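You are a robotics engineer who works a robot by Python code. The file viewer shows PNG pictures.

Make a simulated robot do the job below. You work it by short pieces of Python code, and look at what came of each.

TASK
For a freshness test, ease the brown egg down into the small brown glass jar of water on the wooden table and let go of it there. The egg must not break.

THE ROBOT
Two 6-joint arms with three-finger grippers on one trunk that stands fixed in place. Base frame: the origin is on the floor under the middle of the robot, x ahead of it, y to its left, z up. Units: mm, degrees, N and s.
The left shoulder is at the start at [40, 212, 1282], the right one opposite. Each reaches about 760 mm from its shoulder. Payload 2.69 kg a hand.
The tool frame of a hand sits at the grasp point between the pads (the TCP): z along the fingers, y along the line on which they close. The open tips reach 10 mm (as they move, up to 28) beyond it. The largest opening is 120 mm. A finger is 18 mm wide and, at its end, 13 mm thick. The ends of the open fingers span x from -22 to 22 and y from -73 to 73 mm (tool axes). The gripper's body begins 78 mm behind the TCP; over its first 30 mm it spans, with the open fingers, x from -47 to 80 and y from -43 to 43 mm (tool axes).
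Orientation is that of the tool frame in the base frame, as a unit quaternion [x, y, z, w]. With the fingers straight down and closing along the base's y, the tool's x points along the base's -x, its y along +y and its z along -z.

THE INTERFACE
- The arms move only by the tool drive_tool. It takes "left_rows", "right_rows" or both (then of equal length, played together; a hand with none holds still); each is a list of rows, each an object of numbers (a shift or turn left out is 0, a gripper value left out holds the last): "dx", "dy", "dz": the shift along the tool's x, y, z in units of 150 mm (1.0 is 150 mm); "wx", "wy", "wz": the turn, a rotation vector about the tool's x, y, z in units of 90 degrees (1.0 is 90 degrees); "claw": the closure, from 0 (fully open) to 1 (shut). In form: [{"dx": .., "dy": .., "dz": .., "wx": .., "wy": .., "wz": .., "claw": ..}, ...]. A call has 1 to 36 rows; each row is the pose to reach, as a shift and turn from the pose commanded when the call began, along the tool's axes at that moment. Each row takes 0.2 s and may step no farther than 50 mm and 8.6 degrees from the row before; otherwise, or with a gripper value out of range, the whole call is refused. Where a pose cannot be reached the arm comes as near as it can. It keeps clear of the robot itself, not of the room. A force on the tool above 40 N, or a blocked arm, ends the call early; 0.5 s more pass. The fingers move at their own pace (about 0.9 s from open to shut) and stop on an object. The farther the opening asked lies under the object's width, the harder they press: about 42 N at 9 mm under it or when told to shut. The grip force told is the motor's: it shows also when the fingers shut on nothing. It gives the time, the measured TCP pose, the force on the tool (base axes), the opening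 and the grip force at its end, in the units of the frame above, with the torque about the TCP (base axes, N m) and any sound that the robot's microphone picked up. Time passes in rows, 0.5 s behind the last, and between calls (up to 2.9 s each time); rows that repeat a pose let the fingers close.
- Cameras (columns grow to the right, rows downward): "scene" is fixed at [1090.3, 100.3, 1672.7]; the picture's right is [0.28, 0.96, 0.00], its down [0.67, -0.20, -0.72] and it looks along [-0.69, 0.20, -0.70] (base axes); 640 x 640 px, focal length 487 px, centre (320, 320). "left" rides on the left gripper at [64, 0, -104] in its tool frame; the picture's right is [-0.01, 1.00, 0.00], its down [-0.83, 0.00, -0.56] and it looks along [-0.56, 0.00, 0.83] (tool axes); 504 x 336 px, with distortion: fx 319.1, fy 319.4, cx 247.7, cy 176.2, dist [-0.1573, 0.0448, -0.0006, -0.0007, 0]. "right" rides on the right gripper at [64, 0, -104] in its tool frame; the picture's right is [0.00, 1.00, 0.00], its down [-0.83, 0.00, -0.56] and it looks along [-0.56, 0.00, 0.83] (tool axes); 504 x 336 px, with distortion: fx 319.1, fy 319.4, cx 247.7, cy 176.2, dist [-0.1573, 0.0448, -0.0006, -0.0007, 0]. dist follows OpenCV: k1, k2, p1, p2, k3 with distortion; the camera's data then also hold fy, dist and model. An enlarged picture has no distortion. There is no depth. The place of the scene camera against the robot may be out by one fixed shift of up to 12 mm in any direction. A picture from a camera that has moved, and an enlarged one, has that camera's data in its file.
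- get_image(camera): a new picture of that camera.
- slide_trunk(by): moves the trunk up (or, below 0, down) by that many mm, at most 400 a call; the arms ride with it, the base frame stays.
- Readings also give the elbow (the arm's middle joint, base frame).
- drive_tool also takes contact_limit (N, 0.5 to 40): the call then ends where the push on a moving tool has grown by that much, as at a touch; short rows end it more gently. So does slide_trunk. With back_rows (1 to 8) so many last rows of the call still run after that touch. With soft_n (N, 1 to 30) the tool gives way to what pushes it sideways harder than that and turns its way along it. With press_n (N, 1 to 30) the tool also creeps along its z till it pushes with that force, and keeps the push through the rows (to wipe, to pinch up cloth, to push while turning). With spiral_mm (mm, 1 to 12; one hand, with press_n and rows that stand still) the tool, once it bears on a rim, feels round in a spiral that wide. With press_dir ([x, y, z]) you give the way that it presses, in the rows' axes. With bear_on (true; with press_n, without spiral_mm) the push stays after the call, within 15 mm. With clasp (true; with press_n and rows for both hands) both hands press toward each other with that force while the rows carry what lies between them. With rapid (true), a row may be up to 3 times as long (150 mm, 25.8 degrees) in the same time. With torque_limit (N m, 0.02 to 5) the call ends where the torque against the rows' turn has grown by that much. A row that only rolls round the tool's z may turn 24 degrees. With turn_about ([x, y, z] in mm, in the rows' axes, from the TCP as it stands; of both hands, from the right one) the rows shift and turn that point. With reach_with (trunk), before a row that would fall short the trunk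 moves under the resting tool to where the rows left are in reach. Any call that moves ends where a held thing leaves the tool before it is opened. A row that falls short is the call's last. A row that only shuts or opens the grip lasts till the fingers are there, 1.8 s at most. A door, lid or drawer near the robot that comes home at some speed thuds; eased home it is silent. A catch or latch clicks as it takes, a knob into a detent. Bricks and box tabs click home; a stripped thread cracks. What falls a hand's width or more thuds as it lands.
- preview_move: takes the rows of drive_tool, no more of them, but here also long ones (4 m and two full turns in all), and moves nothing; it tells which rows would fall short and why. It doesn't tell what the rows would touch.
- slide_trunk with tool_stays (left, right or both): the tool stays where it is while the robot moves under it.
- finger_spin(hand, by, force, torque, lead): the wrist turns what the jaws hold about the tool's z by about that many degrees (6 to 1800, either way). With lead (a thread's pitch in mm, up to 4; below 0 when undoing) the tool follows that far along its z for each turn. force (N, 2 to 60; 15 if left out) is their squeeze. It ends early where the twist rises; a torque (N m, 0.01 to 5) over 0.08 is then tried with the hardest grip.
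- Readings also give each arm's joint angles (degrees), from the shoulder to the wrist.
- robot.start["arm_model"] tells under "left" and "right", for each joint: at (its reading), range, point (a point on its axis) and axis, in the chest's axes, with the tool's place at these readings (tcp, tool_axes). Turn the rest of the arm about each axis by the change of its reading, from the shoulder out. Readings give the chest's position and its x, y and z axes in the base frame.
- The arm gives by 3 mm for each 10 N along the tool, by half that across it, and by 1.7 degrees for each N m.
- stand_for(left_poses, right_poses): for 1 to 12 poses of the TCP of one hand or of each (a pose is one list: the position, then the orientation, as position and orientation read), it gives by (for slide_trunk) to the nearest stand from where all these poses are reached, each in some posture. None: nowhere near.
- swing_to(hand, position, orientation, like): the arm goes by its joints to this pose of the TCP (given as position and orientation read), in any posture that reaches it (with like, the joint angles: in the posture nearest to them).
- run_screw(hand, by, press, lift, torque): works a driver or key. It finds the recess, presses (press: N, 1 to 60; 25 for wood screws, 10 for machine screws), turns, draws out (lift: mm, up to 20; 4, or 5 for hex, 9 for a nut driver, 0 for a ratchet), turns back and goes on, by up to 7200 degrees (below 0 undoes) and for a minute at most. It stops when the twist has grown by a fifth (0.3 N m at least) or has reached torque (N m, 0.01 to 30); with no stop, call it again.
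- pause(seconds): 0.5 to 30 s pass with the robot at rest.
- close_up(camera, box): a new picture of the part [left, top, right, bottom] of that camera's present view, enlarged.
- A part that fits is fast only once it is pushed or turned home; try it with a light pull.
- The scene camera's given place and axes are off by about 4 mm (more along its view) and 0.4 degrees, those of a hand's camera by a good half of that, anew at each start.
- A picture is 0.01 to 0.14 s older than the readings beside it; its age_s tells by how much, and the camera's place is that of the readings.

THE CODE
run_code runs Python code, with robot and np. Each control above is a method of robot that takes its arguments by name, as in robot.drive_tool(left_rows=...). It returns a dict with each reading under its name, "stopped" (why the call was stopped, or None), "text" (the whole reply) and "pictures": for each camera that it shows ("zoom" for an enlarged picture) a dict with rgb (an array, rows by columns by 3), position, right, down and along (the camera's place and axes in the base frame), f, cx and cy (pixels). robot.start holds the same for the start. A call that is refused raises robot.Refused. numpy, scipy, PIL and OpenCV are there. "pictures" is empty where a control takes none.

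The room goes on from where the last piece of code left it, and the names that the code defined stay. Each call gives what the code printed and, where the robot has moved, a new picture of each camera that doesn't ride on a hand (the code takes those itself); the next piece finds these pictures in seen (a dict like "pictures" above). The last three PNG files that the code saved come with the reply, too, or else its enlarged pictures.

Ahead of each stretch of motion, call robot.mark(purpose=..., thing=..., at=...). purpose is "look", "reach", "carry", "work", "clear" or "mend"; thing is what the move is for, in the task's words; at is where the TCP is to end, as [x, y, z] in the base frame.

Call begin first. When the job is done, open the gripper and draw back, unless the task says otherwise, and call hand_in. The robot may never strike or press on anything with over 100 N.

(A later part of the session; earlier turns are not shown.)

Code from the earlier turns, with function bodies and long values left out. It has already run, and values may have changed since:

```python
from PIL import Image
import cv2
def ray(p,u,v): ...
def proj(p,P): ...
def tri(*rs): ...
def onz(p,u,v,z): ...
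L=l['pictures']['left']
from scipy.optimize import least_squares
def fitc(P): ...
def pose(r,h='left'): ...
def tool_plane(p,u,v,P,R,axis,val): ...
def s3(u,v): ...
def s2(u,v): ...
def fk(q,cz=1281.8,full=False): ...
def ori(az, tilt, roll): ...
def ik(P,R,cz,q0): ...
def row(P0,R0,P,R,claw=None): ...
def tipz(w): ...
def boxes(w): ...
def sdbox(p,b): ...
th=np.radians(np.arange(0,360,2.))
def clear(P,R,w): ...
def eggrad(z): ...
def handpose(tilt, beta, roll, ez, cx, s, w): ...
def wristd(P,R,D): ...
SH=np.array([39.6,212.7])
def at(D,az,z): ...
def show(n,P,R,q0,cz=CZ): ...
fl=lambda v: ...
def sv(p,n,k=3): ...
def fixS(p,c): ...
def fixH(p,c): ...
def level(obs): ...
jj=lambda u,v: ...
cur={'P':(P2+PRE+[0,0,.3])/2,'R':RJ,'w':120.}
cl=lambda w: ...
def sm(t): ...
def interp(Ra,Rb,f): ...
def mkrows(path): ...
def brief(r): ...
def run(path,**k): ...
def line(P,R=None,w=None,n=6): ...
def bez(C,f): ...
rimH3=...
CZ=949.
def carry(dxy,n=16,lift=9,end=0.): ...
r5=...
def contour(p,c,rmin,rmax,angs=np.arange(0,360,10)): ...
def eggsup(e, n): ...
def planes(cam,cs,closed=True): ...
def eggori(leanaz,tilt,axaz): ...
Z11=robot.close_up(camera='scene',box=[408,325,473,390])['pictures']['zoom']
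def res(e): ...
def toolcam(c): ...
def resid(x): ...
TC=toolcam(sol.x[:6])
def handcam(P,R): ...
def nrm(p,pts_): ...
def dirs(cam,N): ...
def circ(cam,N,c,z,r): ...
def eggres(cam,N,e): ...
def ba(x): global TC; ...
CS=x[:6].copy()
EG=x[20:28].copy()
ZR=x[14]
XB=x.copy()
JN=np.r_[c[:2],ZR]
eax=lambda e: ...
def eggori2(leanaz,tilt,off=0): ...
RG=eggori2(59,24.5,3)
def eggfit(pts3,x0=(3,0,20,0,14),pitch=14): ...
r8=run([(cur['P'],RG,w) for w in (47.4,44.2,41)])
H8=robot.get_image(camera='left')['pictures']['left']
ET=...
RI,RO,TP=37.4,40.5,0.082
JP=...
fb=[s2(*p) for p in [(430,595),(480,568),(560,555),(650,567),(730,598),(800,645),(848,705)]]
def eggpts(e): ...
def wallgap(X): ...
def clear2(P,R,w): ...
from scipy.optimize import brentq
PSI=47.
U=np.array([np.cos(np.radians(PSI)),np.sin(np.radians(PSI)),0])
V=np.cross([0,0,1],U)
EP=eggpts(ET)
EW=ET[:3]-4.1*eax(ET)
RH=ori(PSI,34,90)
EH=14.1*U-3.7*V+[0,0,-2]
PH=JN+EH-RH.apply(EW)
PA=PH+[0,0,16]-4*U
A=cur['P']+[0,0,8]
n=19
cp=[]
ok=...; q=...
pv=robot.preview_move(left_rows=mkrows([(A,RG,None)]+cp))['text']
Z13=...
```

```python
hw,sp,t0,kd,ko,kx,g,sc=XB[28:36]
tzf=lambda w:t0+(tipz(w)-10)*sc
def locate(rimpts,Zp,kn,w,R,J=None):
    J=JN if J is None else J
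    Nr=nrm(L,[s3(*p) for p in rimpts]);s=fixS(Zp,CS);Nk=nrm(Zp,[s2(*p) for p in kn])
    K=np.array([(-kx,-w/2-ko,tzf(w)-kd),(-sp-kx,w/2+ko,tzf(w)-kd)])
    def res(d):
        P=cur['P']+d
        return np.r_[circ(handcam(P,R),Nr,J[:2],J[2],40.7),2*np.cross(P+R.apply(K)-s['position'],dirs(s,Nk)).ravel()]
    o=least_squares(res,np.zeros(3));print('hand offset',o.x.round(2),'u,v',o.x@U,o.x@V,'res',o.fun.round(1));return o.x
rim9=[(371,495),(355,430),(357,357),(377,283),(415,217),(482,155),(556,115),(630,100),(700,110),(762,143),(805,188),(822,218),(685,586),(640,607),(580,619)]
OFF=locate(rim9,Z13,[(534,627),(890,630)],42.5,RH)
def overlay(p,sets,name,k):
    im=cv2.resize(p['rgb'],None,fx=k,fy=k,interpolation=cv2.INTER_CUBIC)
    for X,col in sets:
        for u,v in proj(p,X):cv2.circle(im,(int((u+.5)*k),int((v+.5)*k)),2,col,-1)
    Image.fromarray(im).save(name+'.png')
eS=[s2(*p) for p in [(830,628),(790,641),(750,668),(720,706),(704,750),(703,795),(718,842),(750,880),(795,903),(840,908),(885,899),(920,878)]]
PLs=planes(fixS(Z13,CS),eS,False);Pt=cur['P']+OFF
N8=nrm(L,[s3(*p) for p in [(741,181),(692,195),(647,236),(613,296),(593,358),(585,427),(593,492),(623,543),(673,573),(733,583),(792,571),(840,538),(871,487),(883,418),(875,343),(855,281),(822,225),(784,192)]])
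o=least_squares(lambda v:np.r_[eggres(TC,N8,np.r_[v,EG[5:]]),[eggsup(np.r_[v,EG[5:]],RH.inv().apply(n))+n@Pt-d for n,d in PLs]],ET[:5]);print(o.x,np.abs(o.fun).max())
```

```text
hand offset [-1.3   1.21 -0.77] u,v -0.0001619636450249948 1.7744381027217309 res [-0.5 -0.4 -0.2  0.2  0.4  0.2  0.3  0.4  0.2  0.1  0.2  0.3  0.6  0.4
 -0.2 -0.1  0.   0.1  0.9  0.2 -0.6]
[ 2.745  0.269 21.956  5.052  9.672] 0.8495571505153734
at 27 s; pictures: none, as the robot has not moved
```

```python
ET=np.r_[2.9,0.3,21.8,4.5,12,EG[5:]];EP=eggpts(ET);EW=ET[:3]-4.1*eax(ET);print(EW)
def eggplace(tht,ez,gap=0.,vs=(-5,-4,-3,-2,-1)):
    X=ori(PSI,tht,90).apply(EP-EW)
    return [(round(brentq(lambda u:wallgap(X+u*U+v*V+[0,0,ez])-gap,2,25),2),v) for v in vs]
for tht,ez in((34,-2.5),(29,-12),(23,-22),(17,-32),(14,-39)):print(tht,ez,eggplace(tht,ez))
u0=eggplace(34,-2.5,.4,(-3.5,))[0][0]
PH=JN+u0*U-3.5*V+[0,0,-2.5]-RH.apply(EW);print(clear2(PH-JN,RH,42.5))
A=cur['P'].copy();B=PH-OFF
path=[(bez([A,B-2.5*U+[0,0,3],B],sm(i/6)),RH,None) for i in range(1,7)]
robot.mark(purpose='carry',thing='brown egg',at=fl(PH))
r10=run(path)
def look(tag):
    H=robot.get_image(camera='left')['pictures']['left'];sv(H,'h'+tag)
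    Z=robot.close_up(camera='scene',box=[388,295,478,385])['pictures']['zoom'];sv(Z,'z'+tag,2);return H,Z
H10,Z14=look('10')
```

```text
[-1.098 -0.015 20.948]
34 -2.5 [(14.32, -5), (14.76, -4), (13.99, -3), (13.08, -2), (12.0, -1)]
29 -12 [(13.39, -5), (13.92, -4), (13.14, -3), (12.15, -2), (10.98, -1)]
23 -22 [(12.37, -5), (12.97, -4), (12.27, -3), (11.18, -2), (9.87, -1)]
17 -32 [(11.32, -5), (11.99, -4), (11.38, -3), (10.16, -2), (8.69, -1)]
14 -39 [(10.55, -5), (11.28, -4), (10.66, -3), (9.34, -2), (7.72, -1)]
[5.219 7.696 3.451]
t 28.4 stopped None P [425.7 613.6 825.1] err [-0.8 -0.5 -0.6] [-0.06 -0.13  0.13] F [-0.6, -0.9, 2.6] T [0.0, 0.04, 0.03] open 42.5 grip 3.8 q [42.3, 62.7, 0.0, 83.0, 36.5, -100.3, -59.9] chest 949.1
at 28 s; pictures: scene, h10.png, z10.png
```

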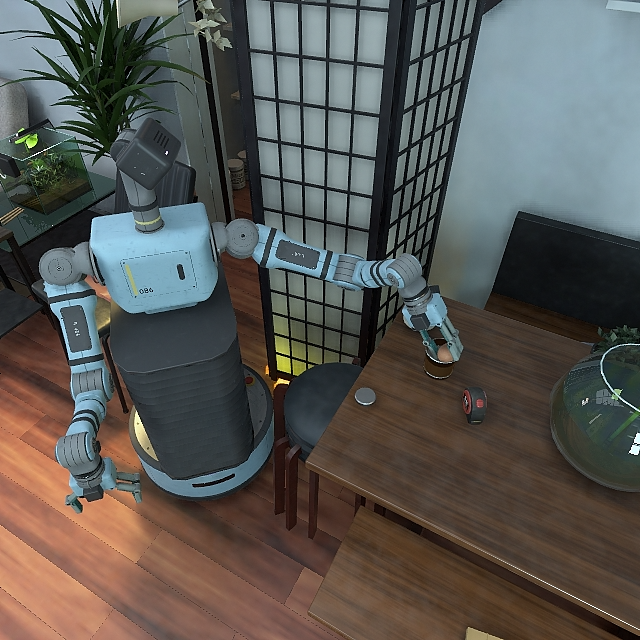

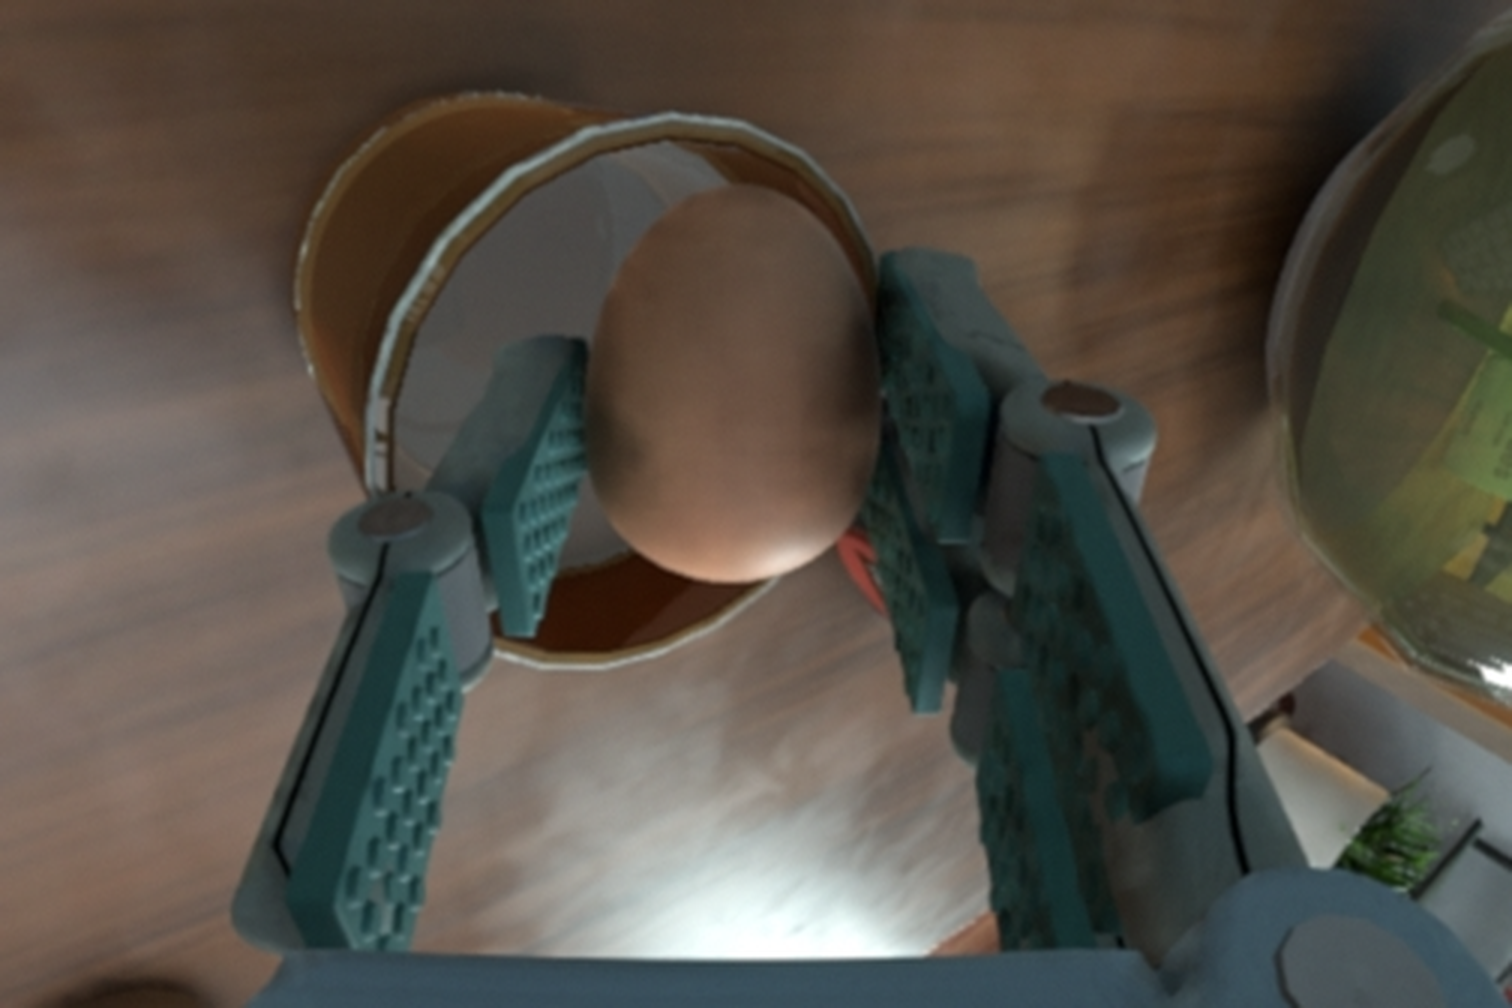

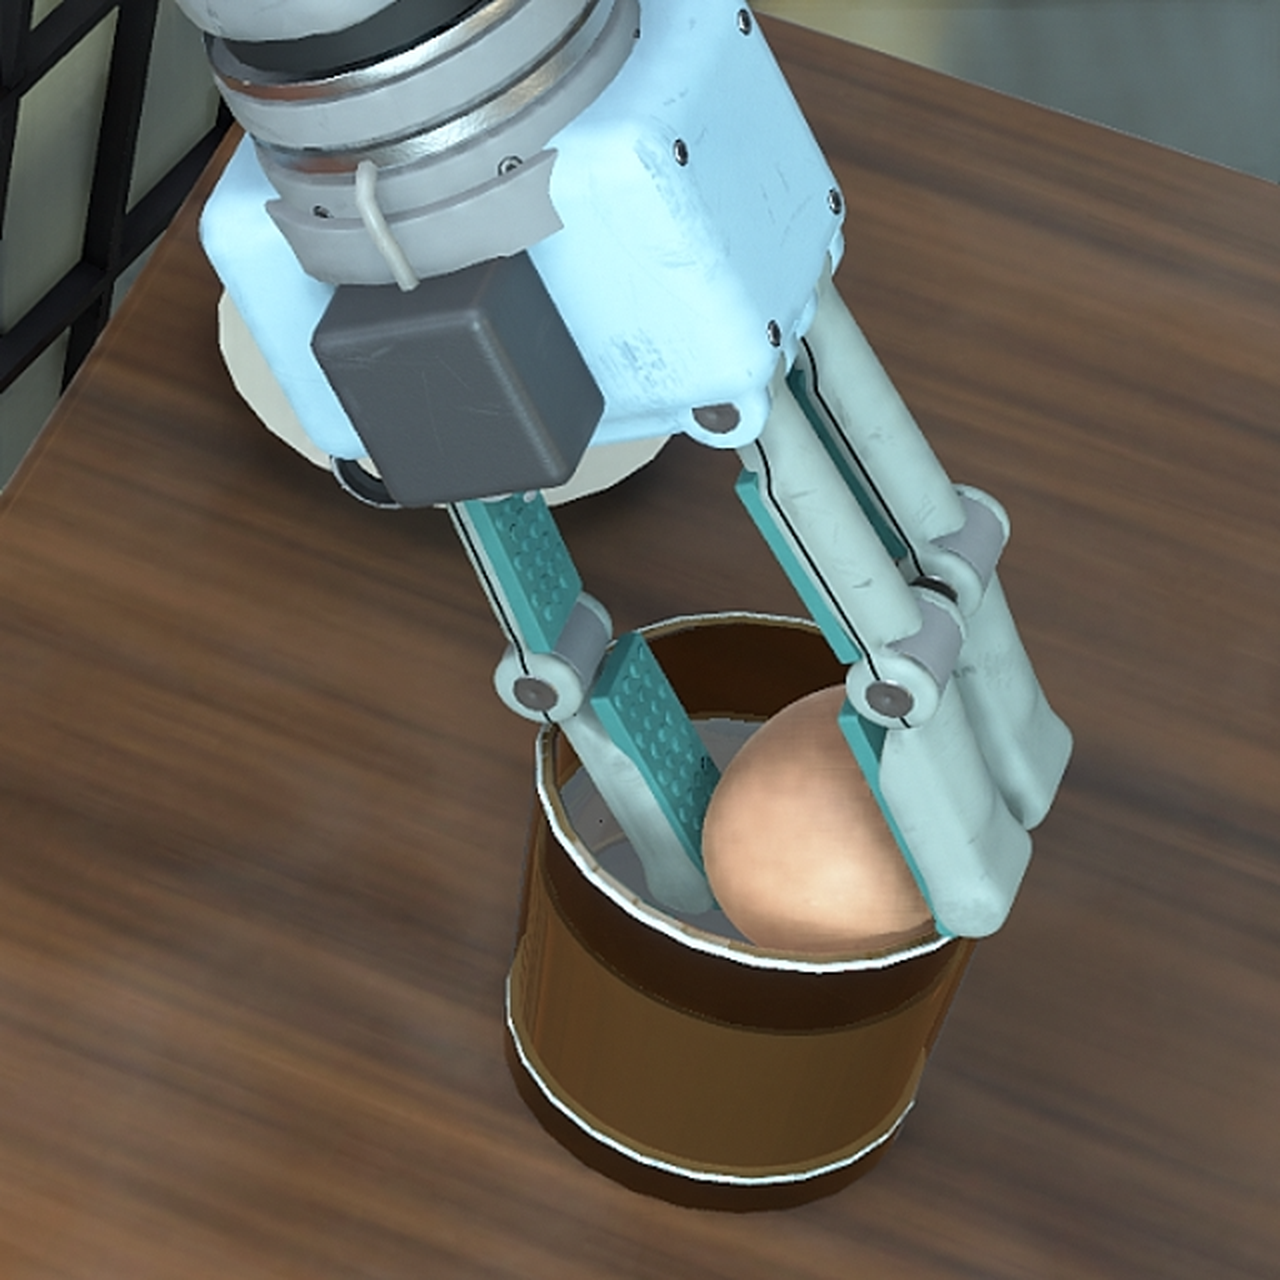

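```python
rimS=[(536,745),(539,790),(556,840),(590,883),(636,921),(693,950),(755,967),(820,973),(882,966),(936,949),(620,641),(675,620),(735,612),(800,619)]
def jarfit(Zp,pts_):
    o=least_squares(lambda c:circ(fixS(Zp,CS),nrm(Zp,[s2(*p) for p in pts_]),c,ZR,40.66),JN[:2]);d=np.r_[o.x,ZR]-JN;print('jar shift u,v',(d@U).round(2),(d@V).round(2),np.abs(o.fun).max().round(2));return np.r_[o.x,ZR]
J2=jarfit(Z14,rimS)
rim10=[(366,480),(368,397),(389,319),(428,248),(490,184),(570,135),(668,112),(740,120),(805,153),(850,203),(876,260),(778,580),(722,622),(680,645),(615,666),(555,669),(505,657)]
OFF2=locate(rim10,Z14,[(536,694),(888,697)],42.5,RH,J2)
Pt=cur['P']+OFF2-J2
print(clear2(Pt,RH,42.5),'egg gap',wallgap(Pt+RH.apply(EP)),'egg',(Pt+RH.apply(EW))@U,(Pt+RH.apply(EW))@V,(Pt+RH.apply(EW))[2])
```

```text
jar shift u,v 0.69 -0.21 0.56
hand offset [-2.06  0.41  0.89] u,v -1.1052785635975548 1.7927556594530007 res [-0.3 -0.2  0.1  0.3  0.2  0.1  0.1  0.2  0.2  0.1  0.1  0.6  0.1  0.1
  0.1 -0.1 -0.5 -0.3 -0.5 -0.1  0.9  0.6 -0.3]
[4.738 9.365 5.121] egg gap 1.736779750049834 egg 12.08043980080271 -3.271389258664728 -0.8322727212618837
at 28 s; pictures: none, as the robot has not moved
```

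```python
rimH5=[s3(*p) for p in [(353,305),(368,241),(398,188),(450,138),(510,101),(580,75),(650,59),(725,55),(800,60),(870,77),(935,103),(995,140),(1045,187),(1081,243),(1093,308),(1083,376),(1041,441),(960,502),(843,543),(710,555),(583,537),(478,494),(402,433),(362,366)]]
P5,R5=pose(r5)
for nme,pp_ in(('open',rimH3),('held',rimH5)):
    c,e=fitc(np.array([onz(handcam(P5,R5),*p,ZR) for p in pp_]));print(nme,R5.inv().apply(np.r_[c[:2],777]-P5))
def spoon(tht,ez,s,w,short=1.7,v=-3.3):
    R=ori(PSI,tht,90);u=max(eggplace(tht,ez,0,(-4,-3.5,-3)))[0]-short-.4
    E=u*U+v*V+[0,0,ez];return E-R.apply([EW[0],-w/2+21.4,tipz(w)-s]),R
for ez in (-1,-6,-12,-18,-24,-28,-32,-36):
    for s in (7,3):
        f=lambda t:clear2(*spoon(t,ez,s,60),60)[:2].min()-3.2
        t=brentq(f,0,45,xtol=.1) if f(0)>0 else 0
        P,R=spoon(t,ez,s,60);Wp=P+J2-R.apply([0,0,220.4])
        print(ez,s,round(t,1),clear2(P,R,60).round(1),'reach',np.linalg.norm(Wp-np.r_[SH,CZ]).round(1))
```

```text
open [ 0.828  0.923 11.35 ]
held [ 0.921 -0.627 11.608]
-1 7 37.6 [ 3.2  5.9 18.4] reach 432.4
-1 3 37.6 [ 3.2  9.3 20.7] reach 430.4
-6 7 31.7 [ 3.2  6.4 11.9] reach 454.0
-6 3 31.7 [ 3.2  9.8 13.3] reach 452.4
-12 7 25.4 [3.2 6.  7.6] reach 477.7
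-12 3 25.4 [3.2 9.6 7.6] reach 476.4
-18 7 20.3 [3.2 4.3 4.9] reach 497.1
-18 3 20.3 [3.2 8.1 4.9] reach 496.4
-24 7 14.4 [4.5 3.2 3.9] reach 520.3
-24 3 16.4 [3.2 5.3 3.3] reach 511.4
-28 7 10.1 [5.8 3.2 4.2] reach 537.4
-28 3 14.1 [3.3 3.2 2.7] reach 520.4
-32 7 6.3 [7.2 3.2 4.9] reach 552.7
-32 3 9.6 [5.1 3.2 3.3] reach 538.5
-36 7 3.0 [6.9 3.2 6. ] reach 565.4
-36 3 5.8 [6.7 3.2 4.4] reach 553.9
at 28 s; pictures: none, as the robot has not moved
```

```python
thf=lambda ez:float(np.interp(-ez,[2.5,6,12,18,24,28],[34,30.7,25,20,15.7,13.6]))
plan=[(-2.5,44.2),(-3.6,47.4),(-5,47.4),(-6.6,47.4),(-8.3,50.6),(-10,50.6),(-11.7,53.8),(-13.4,53.8),(-15,57),(-16,57)]
path=[];prev=(cur['P']+OFF-J2,RH,42.5);q=np.array(r10['left_joint angles'])
for ez,w in plan:
    t=thf(ez);P,R=spoon(t,ez,7.5 if ez<-4 else 7,w)
    c0=prev[0]+prev[1].apply([0,-prev[2]/2,tipz(prev[2])-7]);c1=P+R.apply([0,-prev[2]/2,tipz(prev[2])-7]);b=np.radians((t-4.7)/2)
    print(ez,w,'jam',((c1-c0)@(np.cos(b)*U+[0,0,np.sin(b)])).round(2),clear2(P,R,w).round(1),'lag',clear2(P,R,prev[2])[2].round(1))
    path.append((P+J2-OFF,R,w));prev=(P,R,w)
pv=robot.preview_move(left_rows=mkrows(path))['text'];print(pv)
```

```text
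-2.5 44.2 jam 0.11 [4.1 7.7 4.4] lag 3.9
-3.6 47.4 jam 1.09 [4.  7.6 4.7] lag 3.7
-5 47.4 jam -0.45 [3.8 7.  2.3] lag 2.3
-6.6 47.4 jam -0.69 [3.7 6.8 0.1] lag 0.1
-8.3 50.6 jam 0.89 [3.5 6.5 0.4] lag -1.1
-10 50.6 jam -0.67 [ 3.4  6.2 -0.6] lag -0.6
-11.7 53.8 jam 0.96 [3.4 5.9 1.5] lag -0.1
-13.4 53.8 jam -0.58 [3.4 5.5 0.7] lag 0.7
-15 57 jam 1.09 [3.3 5.  3.1] lag 1.5
-16 57 jam -0.33 [3.3 4.7 2.7] lag 2.7
every row is in reach
at 28 s; pictures: scene
```

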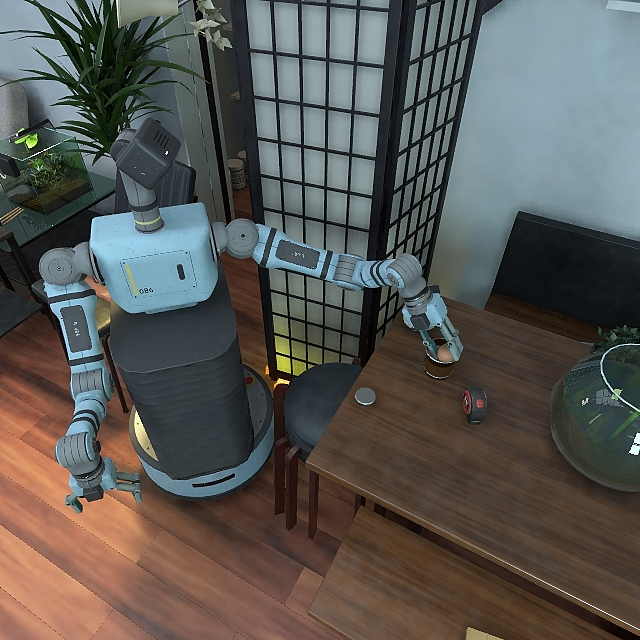

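```python
plan=[(-2.5,44.2),(-3.5,47.4),(-4.7,50.6),(-6,53.8),(-7.3,57)]
path=[];pw=42.5;ok=True
for ez,w in plan:
    P,R=spoon(thf(ez),ez,7.2,w);c=clear2(P,R,w);print(ez,w,c.round(1),clear2(P,R,pw)[2].round(1));pw=w;ok&=c.min()>3
    path.append((P+J2-OFF,R,w))
if ok:
    robot.mark(purpose='carry',thing='brown egg',at=fl(spoon(13,-31,0,66)[0]+J2))
    r11=run(path);print(r11['text'][-300:])
    H11,Z15=look('11')
```

```text
-2.5 44.2 [4.1 7.6 4.3] 3.7
-3.5 47.4 [4.  7.4 4.6] 3.6
-4.7 50.6 [3.9 7.3 4.7] 3.6
-6 53.8 [3.7 7.1 5.6] 4.0
-7.3 57 [3.6 6.9 7.5] 5.9
t 30.0 stopped None P [431.6 618.8 822.7] err [ 0.2 -0.6 -1.6] [-0.49  0.24 -0.05] F [0.8, -1.0, 1.1] T [-0.12, 0.03, -0.01] open 56.3 grip 0.2 q [52.1, 57.4, 0.0, 72.6, 30.0, -104.3, -68.7] chest 949.0
 0.0, 0.0, 81.3, -0.1, -115.1, 0.0]
right_elbow: [226.1, -211.1, 721.2]
left joints allow a turn about the tool's z of: [100.0, -240.0]
trunk travel left (down, up): [-78.0, 420.0]
chest position: [0.3, -0.4, 949.0]
chest axes: [[1.0, -0.0002, -0.0001], [0.0002, 1.0, 0.0003], [0.0001, -0.0003, 1.0]]
at 30 s; pictures: scene, h11.png, z11.png
```

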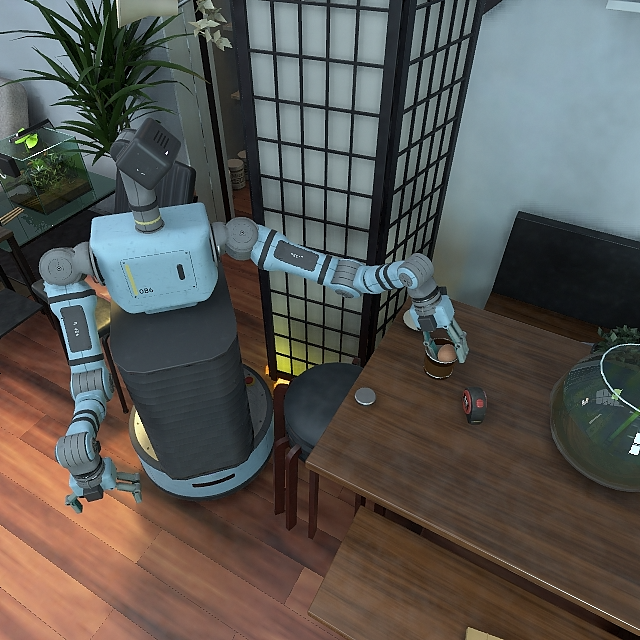

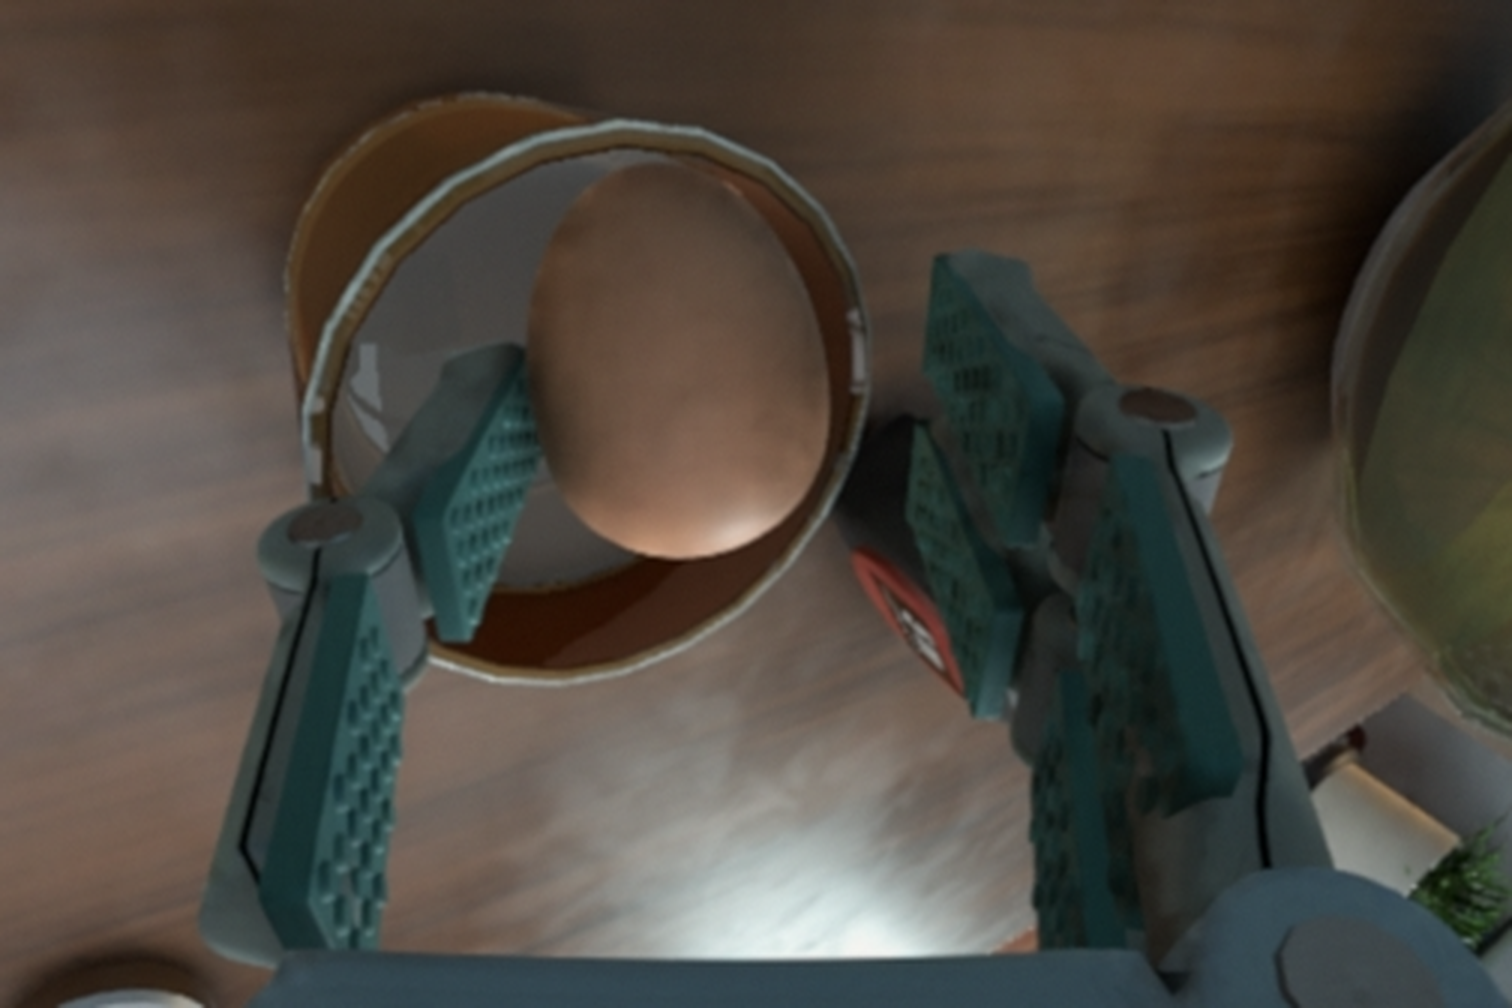

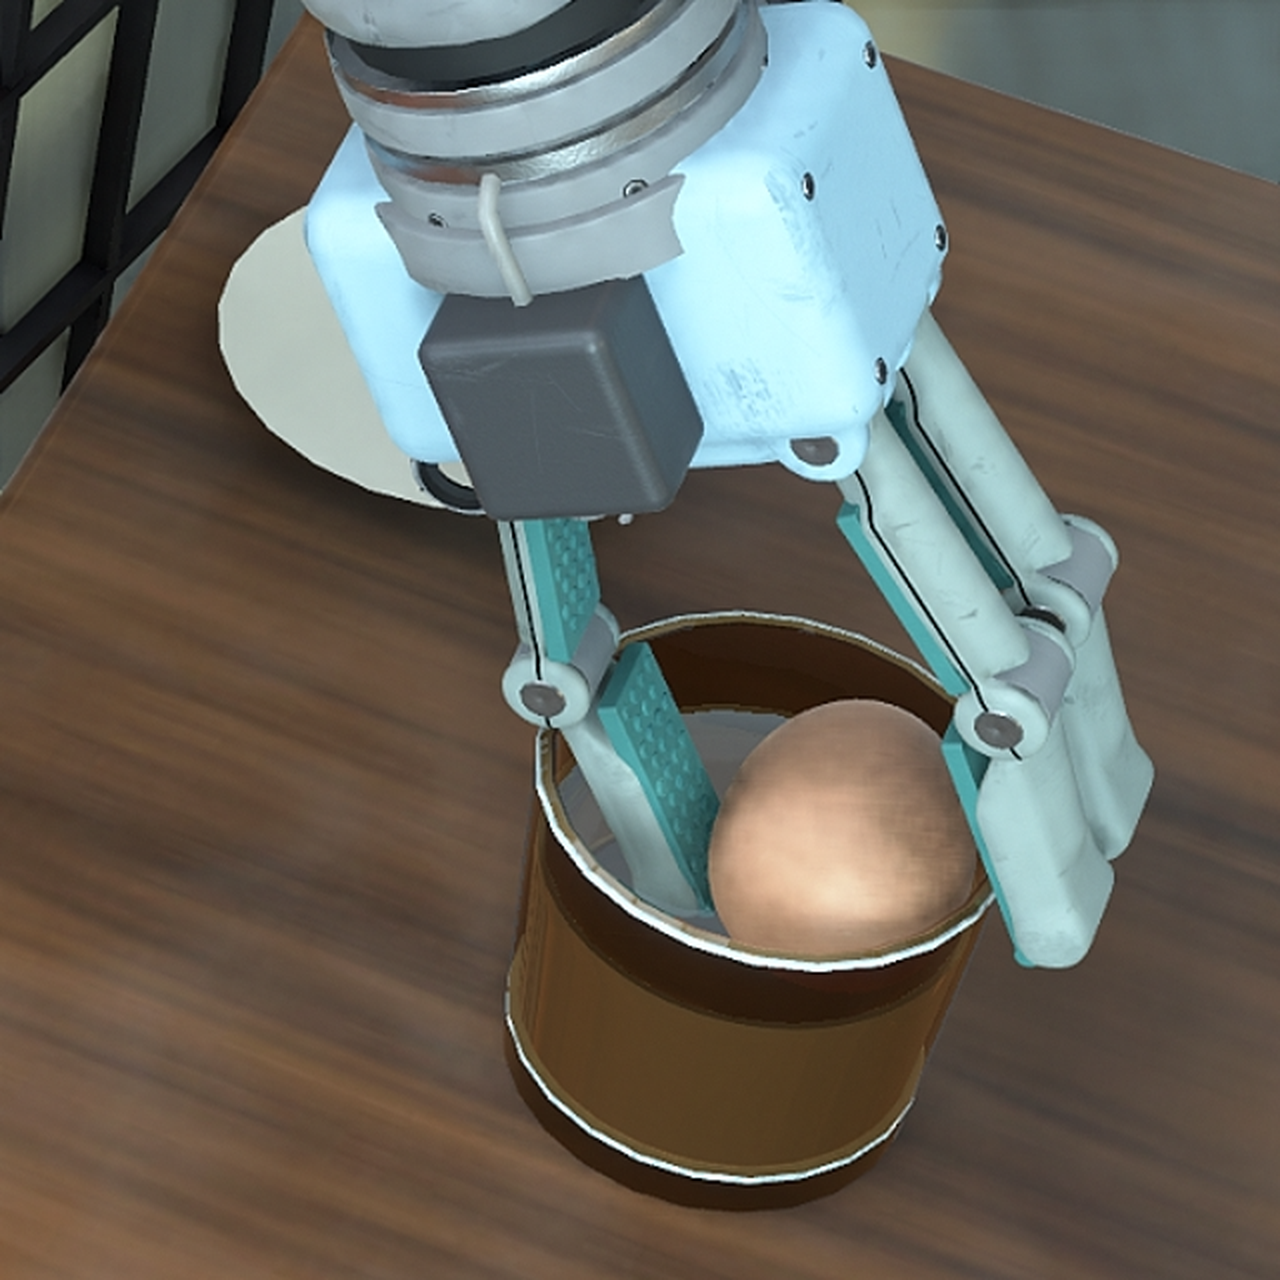

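```python
J3=jarfit(Z15,[(536,745),(539,790),(556,840),(590,883),(636,921),(693,950),(755,967),(820,972),(882,965),(936,947),(620,640),(675,619),(735,611),(800,618),(865,636),(918,665),(980,917)])
rim11h=[(303,420),(322,335),(373,250),(440,185),(525,140),(620,118),(700,126),(765,157),(820,207),(857,278),(873,360),(863,445),(835,510),(795,565),(745,612),(685,650),(620,675),(555,686),(485,682),(430,664)]
P11,R11=pose(r11)
OFF3=locate(rim11h,Z15,[(543,700),(998,730)],56.5,R11,J3)
Pt=cur['P']+OFF3-J3;print('clear',clear2(Pt,R11,56.5))
def eggboth(hp,sp_,Zp,Pt,R,J,w,x0):
    Nn=nrm(L,[s3(*p) for p in hp]);PLs=planes(fixS(Zp,CS),[s2(*p) for p in sp_],False)
    o=least_squares(lambda v:np.r_[eggres(TC,Nn,np.r_[v,EG[5:]]),[eggsup(np.r_[v,EG[5:]],R.inv().apply(n))+n@(Pt+J)-d for n,d in PLs]],x0)
    e=np.r_[o.x,EG[5:]];X=eggpts(e);c=X[np.argmin(X[:,1])];ew=Pt+R.apply(e[:3]-4.1*eax(e))
    print('egg',o.x.round(1),'res',np.abs(o.fun).max().round(1),'pad contact',c.round(1),'s',round(tipz(w)-c[2],1),'wall gap',wallgap(Pt+R.apply(X)).round(1),'uvz',np.round([ew@U,ew@V,ew[2]],1));return e
E11=eggboth([(652,163),(605,175),(566,212),(541,262),(528,330),(533,405),(553,475),(590,525),(640,553),(690,559),(745,547),(792,512),(822,460),(829,400),(818,335),(790,270),(750,210),(700,172)],[(940,738),(905,710),(862,699),(815,706),(772,730),(738,770),(716,818),(709,865),(715,908),(728,936)],Z15,Pt,R11,J3,56.5,[3,-7,22,-10,10])
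```

```text
jar shift u,v 0.49 -0.03 0.65
hand offset [-1.6  1.3 -0.2] u,v -0.13896781180752307 2.061035371224207 res [-0.2  0.2  0.2  0.4  0.3  0.6  0.6  0.1 -0.1 -0.5  0.   0.8  0.9  0.6
  0.3 -0.1 -0.3 -0.3 -0.1 -0.1 -0.5  0.1  0.5  1.5  0.1 -1.1]
clear [4.274 7.991 7.306]
egg [ 6.2 -8.  22.7 -8.4  3.5] res 0.7 pad contact [  5.  -29.3  23.3] s 3.9 wall gap 0.9 uvz [13.1 -0.  -9.2]
at 30 s; pictures: none, as the robot has not moved
```

```python
def hullclear(P,R,w):
    p=R.inv().apply(JP-P);t=tipz(w)-.4;best=1e9;c=np.abs(p[:,0])-9
    for f in np.linspace(0,1,24):
        a=np.hypot(p[:,1]+w/2+6.5+6.2*f,p[:,2]-(t-6.5-44.5*f))-(6.5+f)
        best=min(best,(np.hypot(np.maximum(a,0),np.maximum(c,0))+np.minimum(np.maximum(a,c),0)).min())
    return best
print('now',hullclear(Pt,R11,56.5))
spoon2=lambda t,ez,s,w:spoon(t,ez,s,w,short=.7,v=-1.6)
for ez in (-10,-14,-18,-22,-26,-30):
    for s in (6,3,0):
        f=lambda t:hullclear(*spoon2(t,ez,s,60),60)-2.
        t=brentq(f,0,45,xtol=.1) if f(0)>0 else 0
        P,R=spoon2(t,ez,s,60);Wp=P+J3-R.apply([0,0,220.4])
        print(ez,s,round(t,1),clear2(P,R,60).round(1),'reach',np.linalg.norm(Wp-np.r_[SH,CZ]).round(1))
P,R=spoon2(thf(-7.3),-9.2,4.5,56.5);print((P-Pt)@U,(P-Pt)@V,(P-Pt)[2])
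```

```text
now -0.15688086537170243
-10 6 23.6 [ 6.4 10.5  9.5] reach 486.2
-10 3 24.3 [ 6.1 12.6  9.5] reach 482.2
-10 0 25.1 [ 5.7 14.6  9.9] reach 478.1
-14 6 19.8 [6.6 9.7 7.8] reach 500.8
-14 3 20.5 [ 6.2 11.9  7.7] reach 497.0
-14 0 21.2 [ 5.8 14.1  7.7] reach 493.5
-18 6 16.5 [6.8 8.5 6.7] reach 513.5
-18 3 17.2 [ 6.4 10.7  6.5] reach 510.2
-18 0 17.9 [ 6.  12.9  6.4] reach 506.9
-22 6 13.6 [7.  7.2 5.9] reach 524.9
-22 3 14.3 [6.7 9.2 5.8] reach 521.8
-22 0 15.0 [ 6.2 11.4  5.6] reach 518.3
-26 6 11.0 [7.3 5.7 5.5] reach 535.0
-26 3 11.7 [6.9 7.6 5.3] reach 532.0
-26 0 12.3 [6.5 9.7 5. ] reach 528.9
-30 6 8.7 [7.6 4.2 5.3] reach 543.6
-30 3 9.3 [7.3 5.9 5.1] reach 540.9
-30 0 10.0 [6.9 7.9 4.8] reach 538.1
-0.8075659495708046 1.5894952021949562 -0.200375165296375
at 30 s; pictures: none, as the robot has not moved
```

```python
spoon2=lambda t,ez,s,w,sh=0.,v=-1.6:spoon(t,ez,s,w,short=sh,v=v)
plan=[(27.6,-9.4,4.6,57,-2.8),(25,-10,5,57,-2.3),(22.6,-11.6,5.4,57,-1.9),(20.4,-13.7,5.7,57,-1.6),(18.4,-16,5.8,57,-1.6),(16.5,-18.4,5.8,60.2,-1.6),(14.9,-20.8,5.5,60.2,-1.6),(13.6,-23,4.8,60.2,-1.6),(12.7,-24.8,3.9,60.2,-1.6),(12.3,-25.8,3.2,60.2,-1.6)]
path=[];prev=(Pt,R11,57);ok=True
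for t,ez,s,w,v in plan:
    P,R=spoon2(t,ez,s,w-.5,v=v)
    c0=prev[0]+prev[1].apply([0,-prev[2]/2,tipz(prev[2])-5]);c1=P+R.apply([0,-prev[2]/2,tipz(prev[2])-5]);b=np.radians((t-4.7)/2)
    jam=(c1-c0)@(np.cos(b)*U+[0,0,np.sin(b)]);fc=clear2(P,R,prev[2]-.5)[2]
    print(ez,w,'jam',jam.round(2),'hull',round(hullclear(P,R,w-.5),1),'fingers',fc.round(1));ok&=jam<1.1 and fc>2
    path.append((P+J3-OFF3,R,w));prev=(P,R,w)
pv=robot.preview_move(left_rows=mkrows(path))['text'];print(pv,ok)
if ok and 'every row' in pv:
    robot.mark(purpose='carry',thing='brown egg',at=fl(path[-1][0]))
    r12=run(path)
    H12,Z16=look('12')
```

```text
-9.4 57 jam -0.1 hull 0.4 fingers 7.1
-10 57 jam -0.33 hull 1.7 fingers 6.7
-11.6 57 jam -0.54 hull 2.3 fingers 5.9
-13.7 57 jam -0.59 hull 2.4 fingers 5.0
-16 57 jam -0.59 hull 2.4 fingers 4.3
-18.4 60.2 jam 1.06 hull 2.5 fingers 5.3
-20.8 60.2 jam -0.58 hull 2.4 fingers 6.4
-23 60.2 jam -0.58 hull 2.4 fingers 6.0
-24.8 60.2 jam -0.48 hull 2.3 fingers 5.7
-25.8 60.2 jam -0.28 hull 2.2 fingers 5.5
every row is in reach True
t 32.2 stopped None P [434.  624.5 807.1] err [-0.9 -1.  -2.2] [ 0.09 -0.23 -0.23] F [-0.7, -0.3, 0.5] T [-0.03, 0.01, 0.02] open 60.3 grip 0.2 q [81.8, 47.4, 0.0, 30.2, 6.2, -102.0, -87.6] chest 949.0
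at 32 s; pictures: scene, h12.png, z12.png
```

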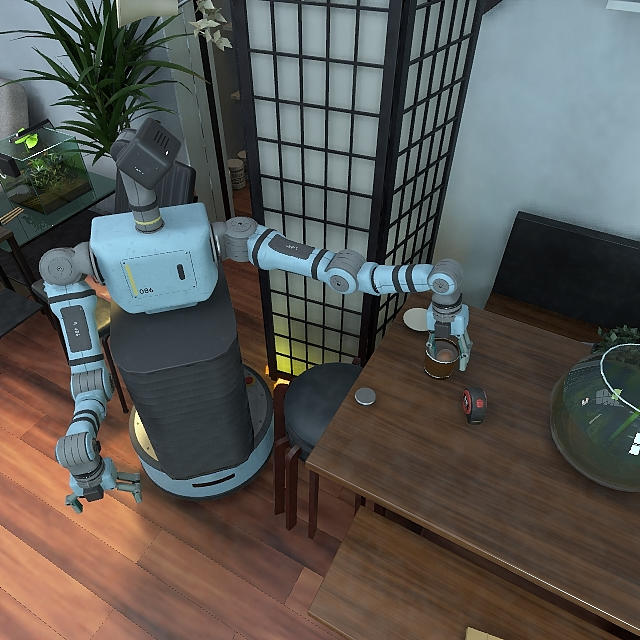

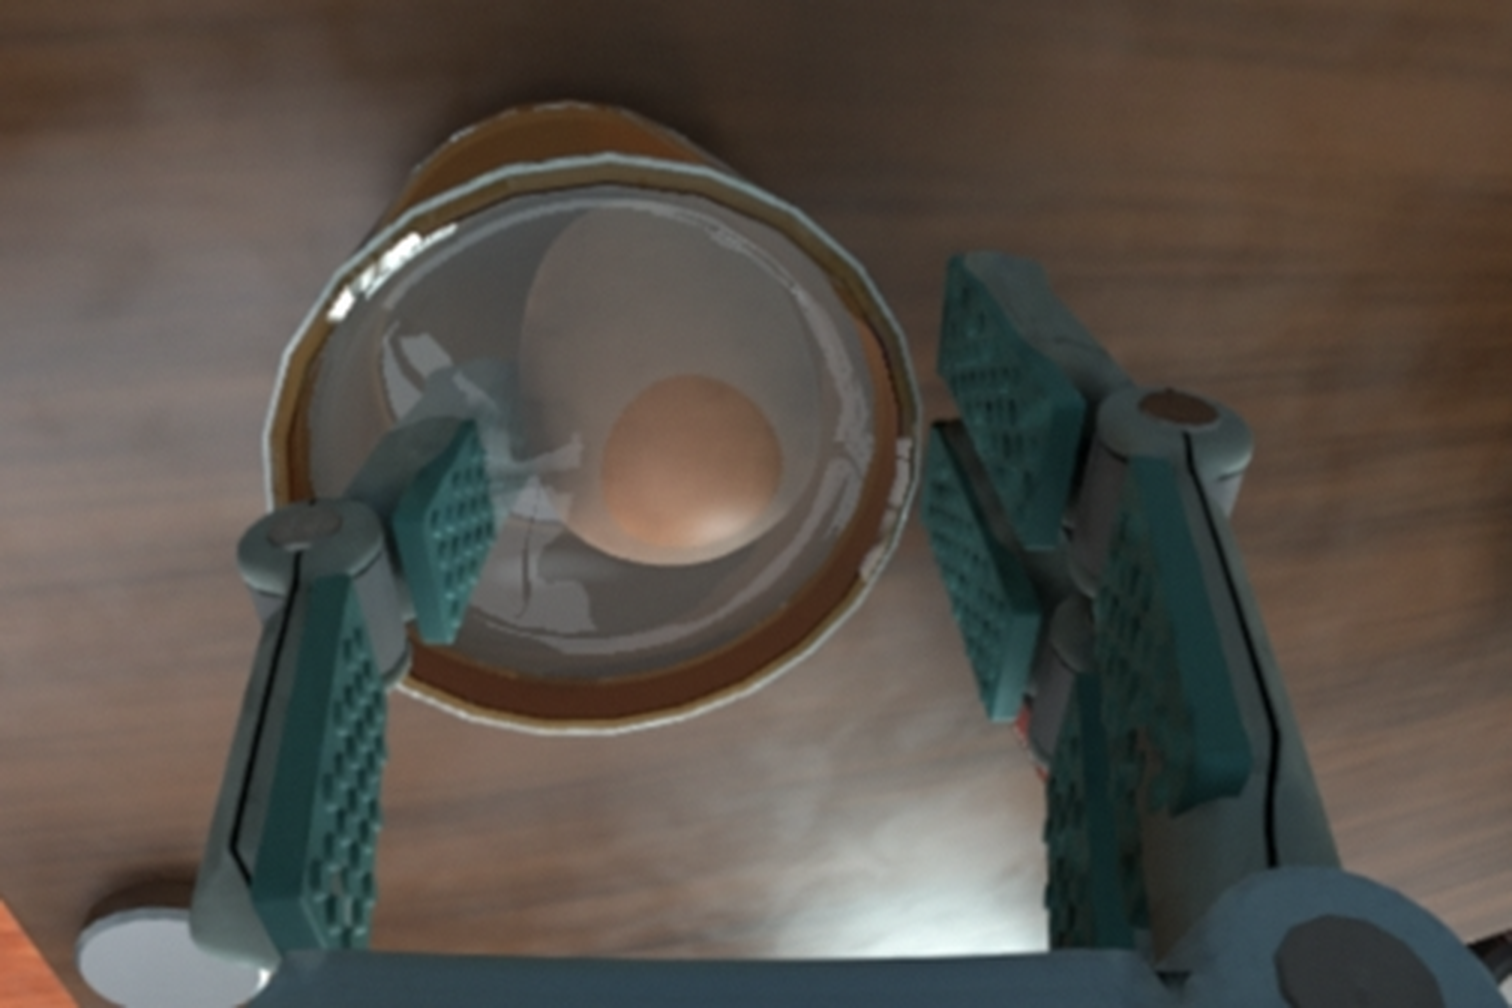

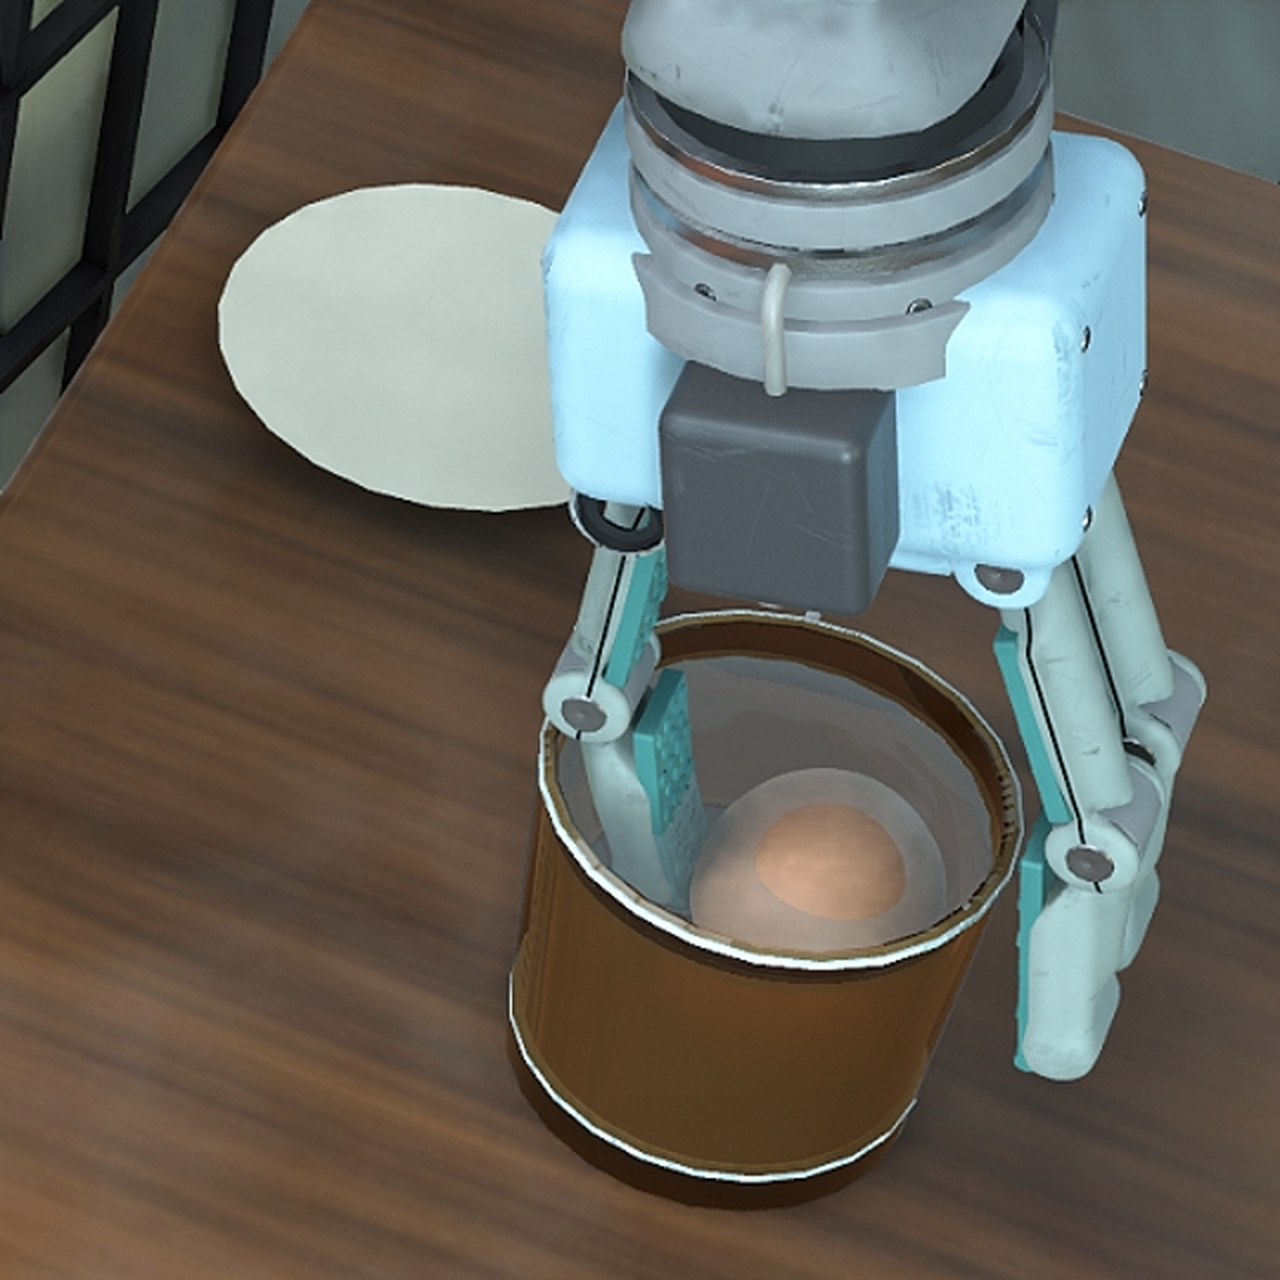

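```python
J4=jarfit(Z16,[(539,745),(542,790),(559,838),(593,882),(639,920),(696,948),(758,965),(823,971),(885,964),(938,945),(984,915),(1012,872),(1022,822),(1018,780),(998,735),(965,696),(920,662),(865,633),(802,616),(738,609),(680,617)])
rim12h=[(272,505),(263,437),(282,353),(333,273),(408,208),(503,167),(608,152),(700,166),(787,205),(858,267),(905,343),(923,425),(913,508),(880,583),(825,646),(752,694),(665,725),(575,737),(487,724),(410,694)]
OFF4=locate(rim12h,Z16,[(584,715),(1089,862)],60.2,cur['R'],J4)
Pt=cur['P']+OFF4-J4;R=cur['R'];print('hull',hullclear(Pt,R,60.2),clear2(Pt,R,60.2))
path=[];ok=True
for h,w in ((1,60.2),(3,60.2),(6,63.4),(10,63.4),(15,63.4),(22,66.6),(31,66.6),(41,70),(50,70),(55,74)):
    d=-R.apply([0,0,h]);c=(hullclear(Pt+d,R,w),clear2(Pt+d,R,w)[2]);print(h,np.round(c,1));ok&=min(c)>.8
    path.append((cur['P']+d,R,w))
pv=robot.preview_move(left_rows=mkrows(path))['text'];print(pv,ok)
if ok and 'every row' in pv:
    robot.mark(purpose='clear',thing='brown egg',at=fl(path[-1][0]))
    r13=run(path);print([l_ for l_ in r13['text'].split('\n') if 'sound' in l_ or 'heard' in l_],[k for k in r13 if k not in r5])
    H13,Z17=look('13')
```

```text
jar shift u,v 0.57 0.59 0.65
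hand offset [-1.77  1.02 -0.31] u,v -0.4643408382637005 1.9898437591267202 res [-0.8 -0.1  0.2  0.2  0.4  0.3  0.4  0.2 -0.1 -0.4 -0.3 -0.1  0.1  0.5
  0.5  0.2 -0.1  0.3 -0.2 -0.2 -0.9  0.2  0.8  1.3 -0.2 -1.1]
hull 1.4414999460920785 [6.4   6.922 5.264]
1 [1.6 5.3]
3 [1.9 5.3]
6 [1.  6.9]
10 [1.5 6.9]
15 [2.3 6.9]
22 [1.9 8.5]
31 [ 3.3 12.7]
41 [ 6.9 22.4]
50 [14.7 30.7]
55 [19.5 36.7]
every row is in reach True
t 34.7 stopped None P [427.2 617.2 862. ] err [ 0.3  0.3 -1. ] [-0.1  -0.05  0.03] F [0.2, -0.5, 0.6] T [0.01, 0.01, -0.02] open 73.5 grip 0.0 q [89.9, 46.3, 0.0, 31.2, 0.0, -108.8, -89.4] chest 949.0
[] []
at 35 s; pictures: scene, h13.png, z13.png
```

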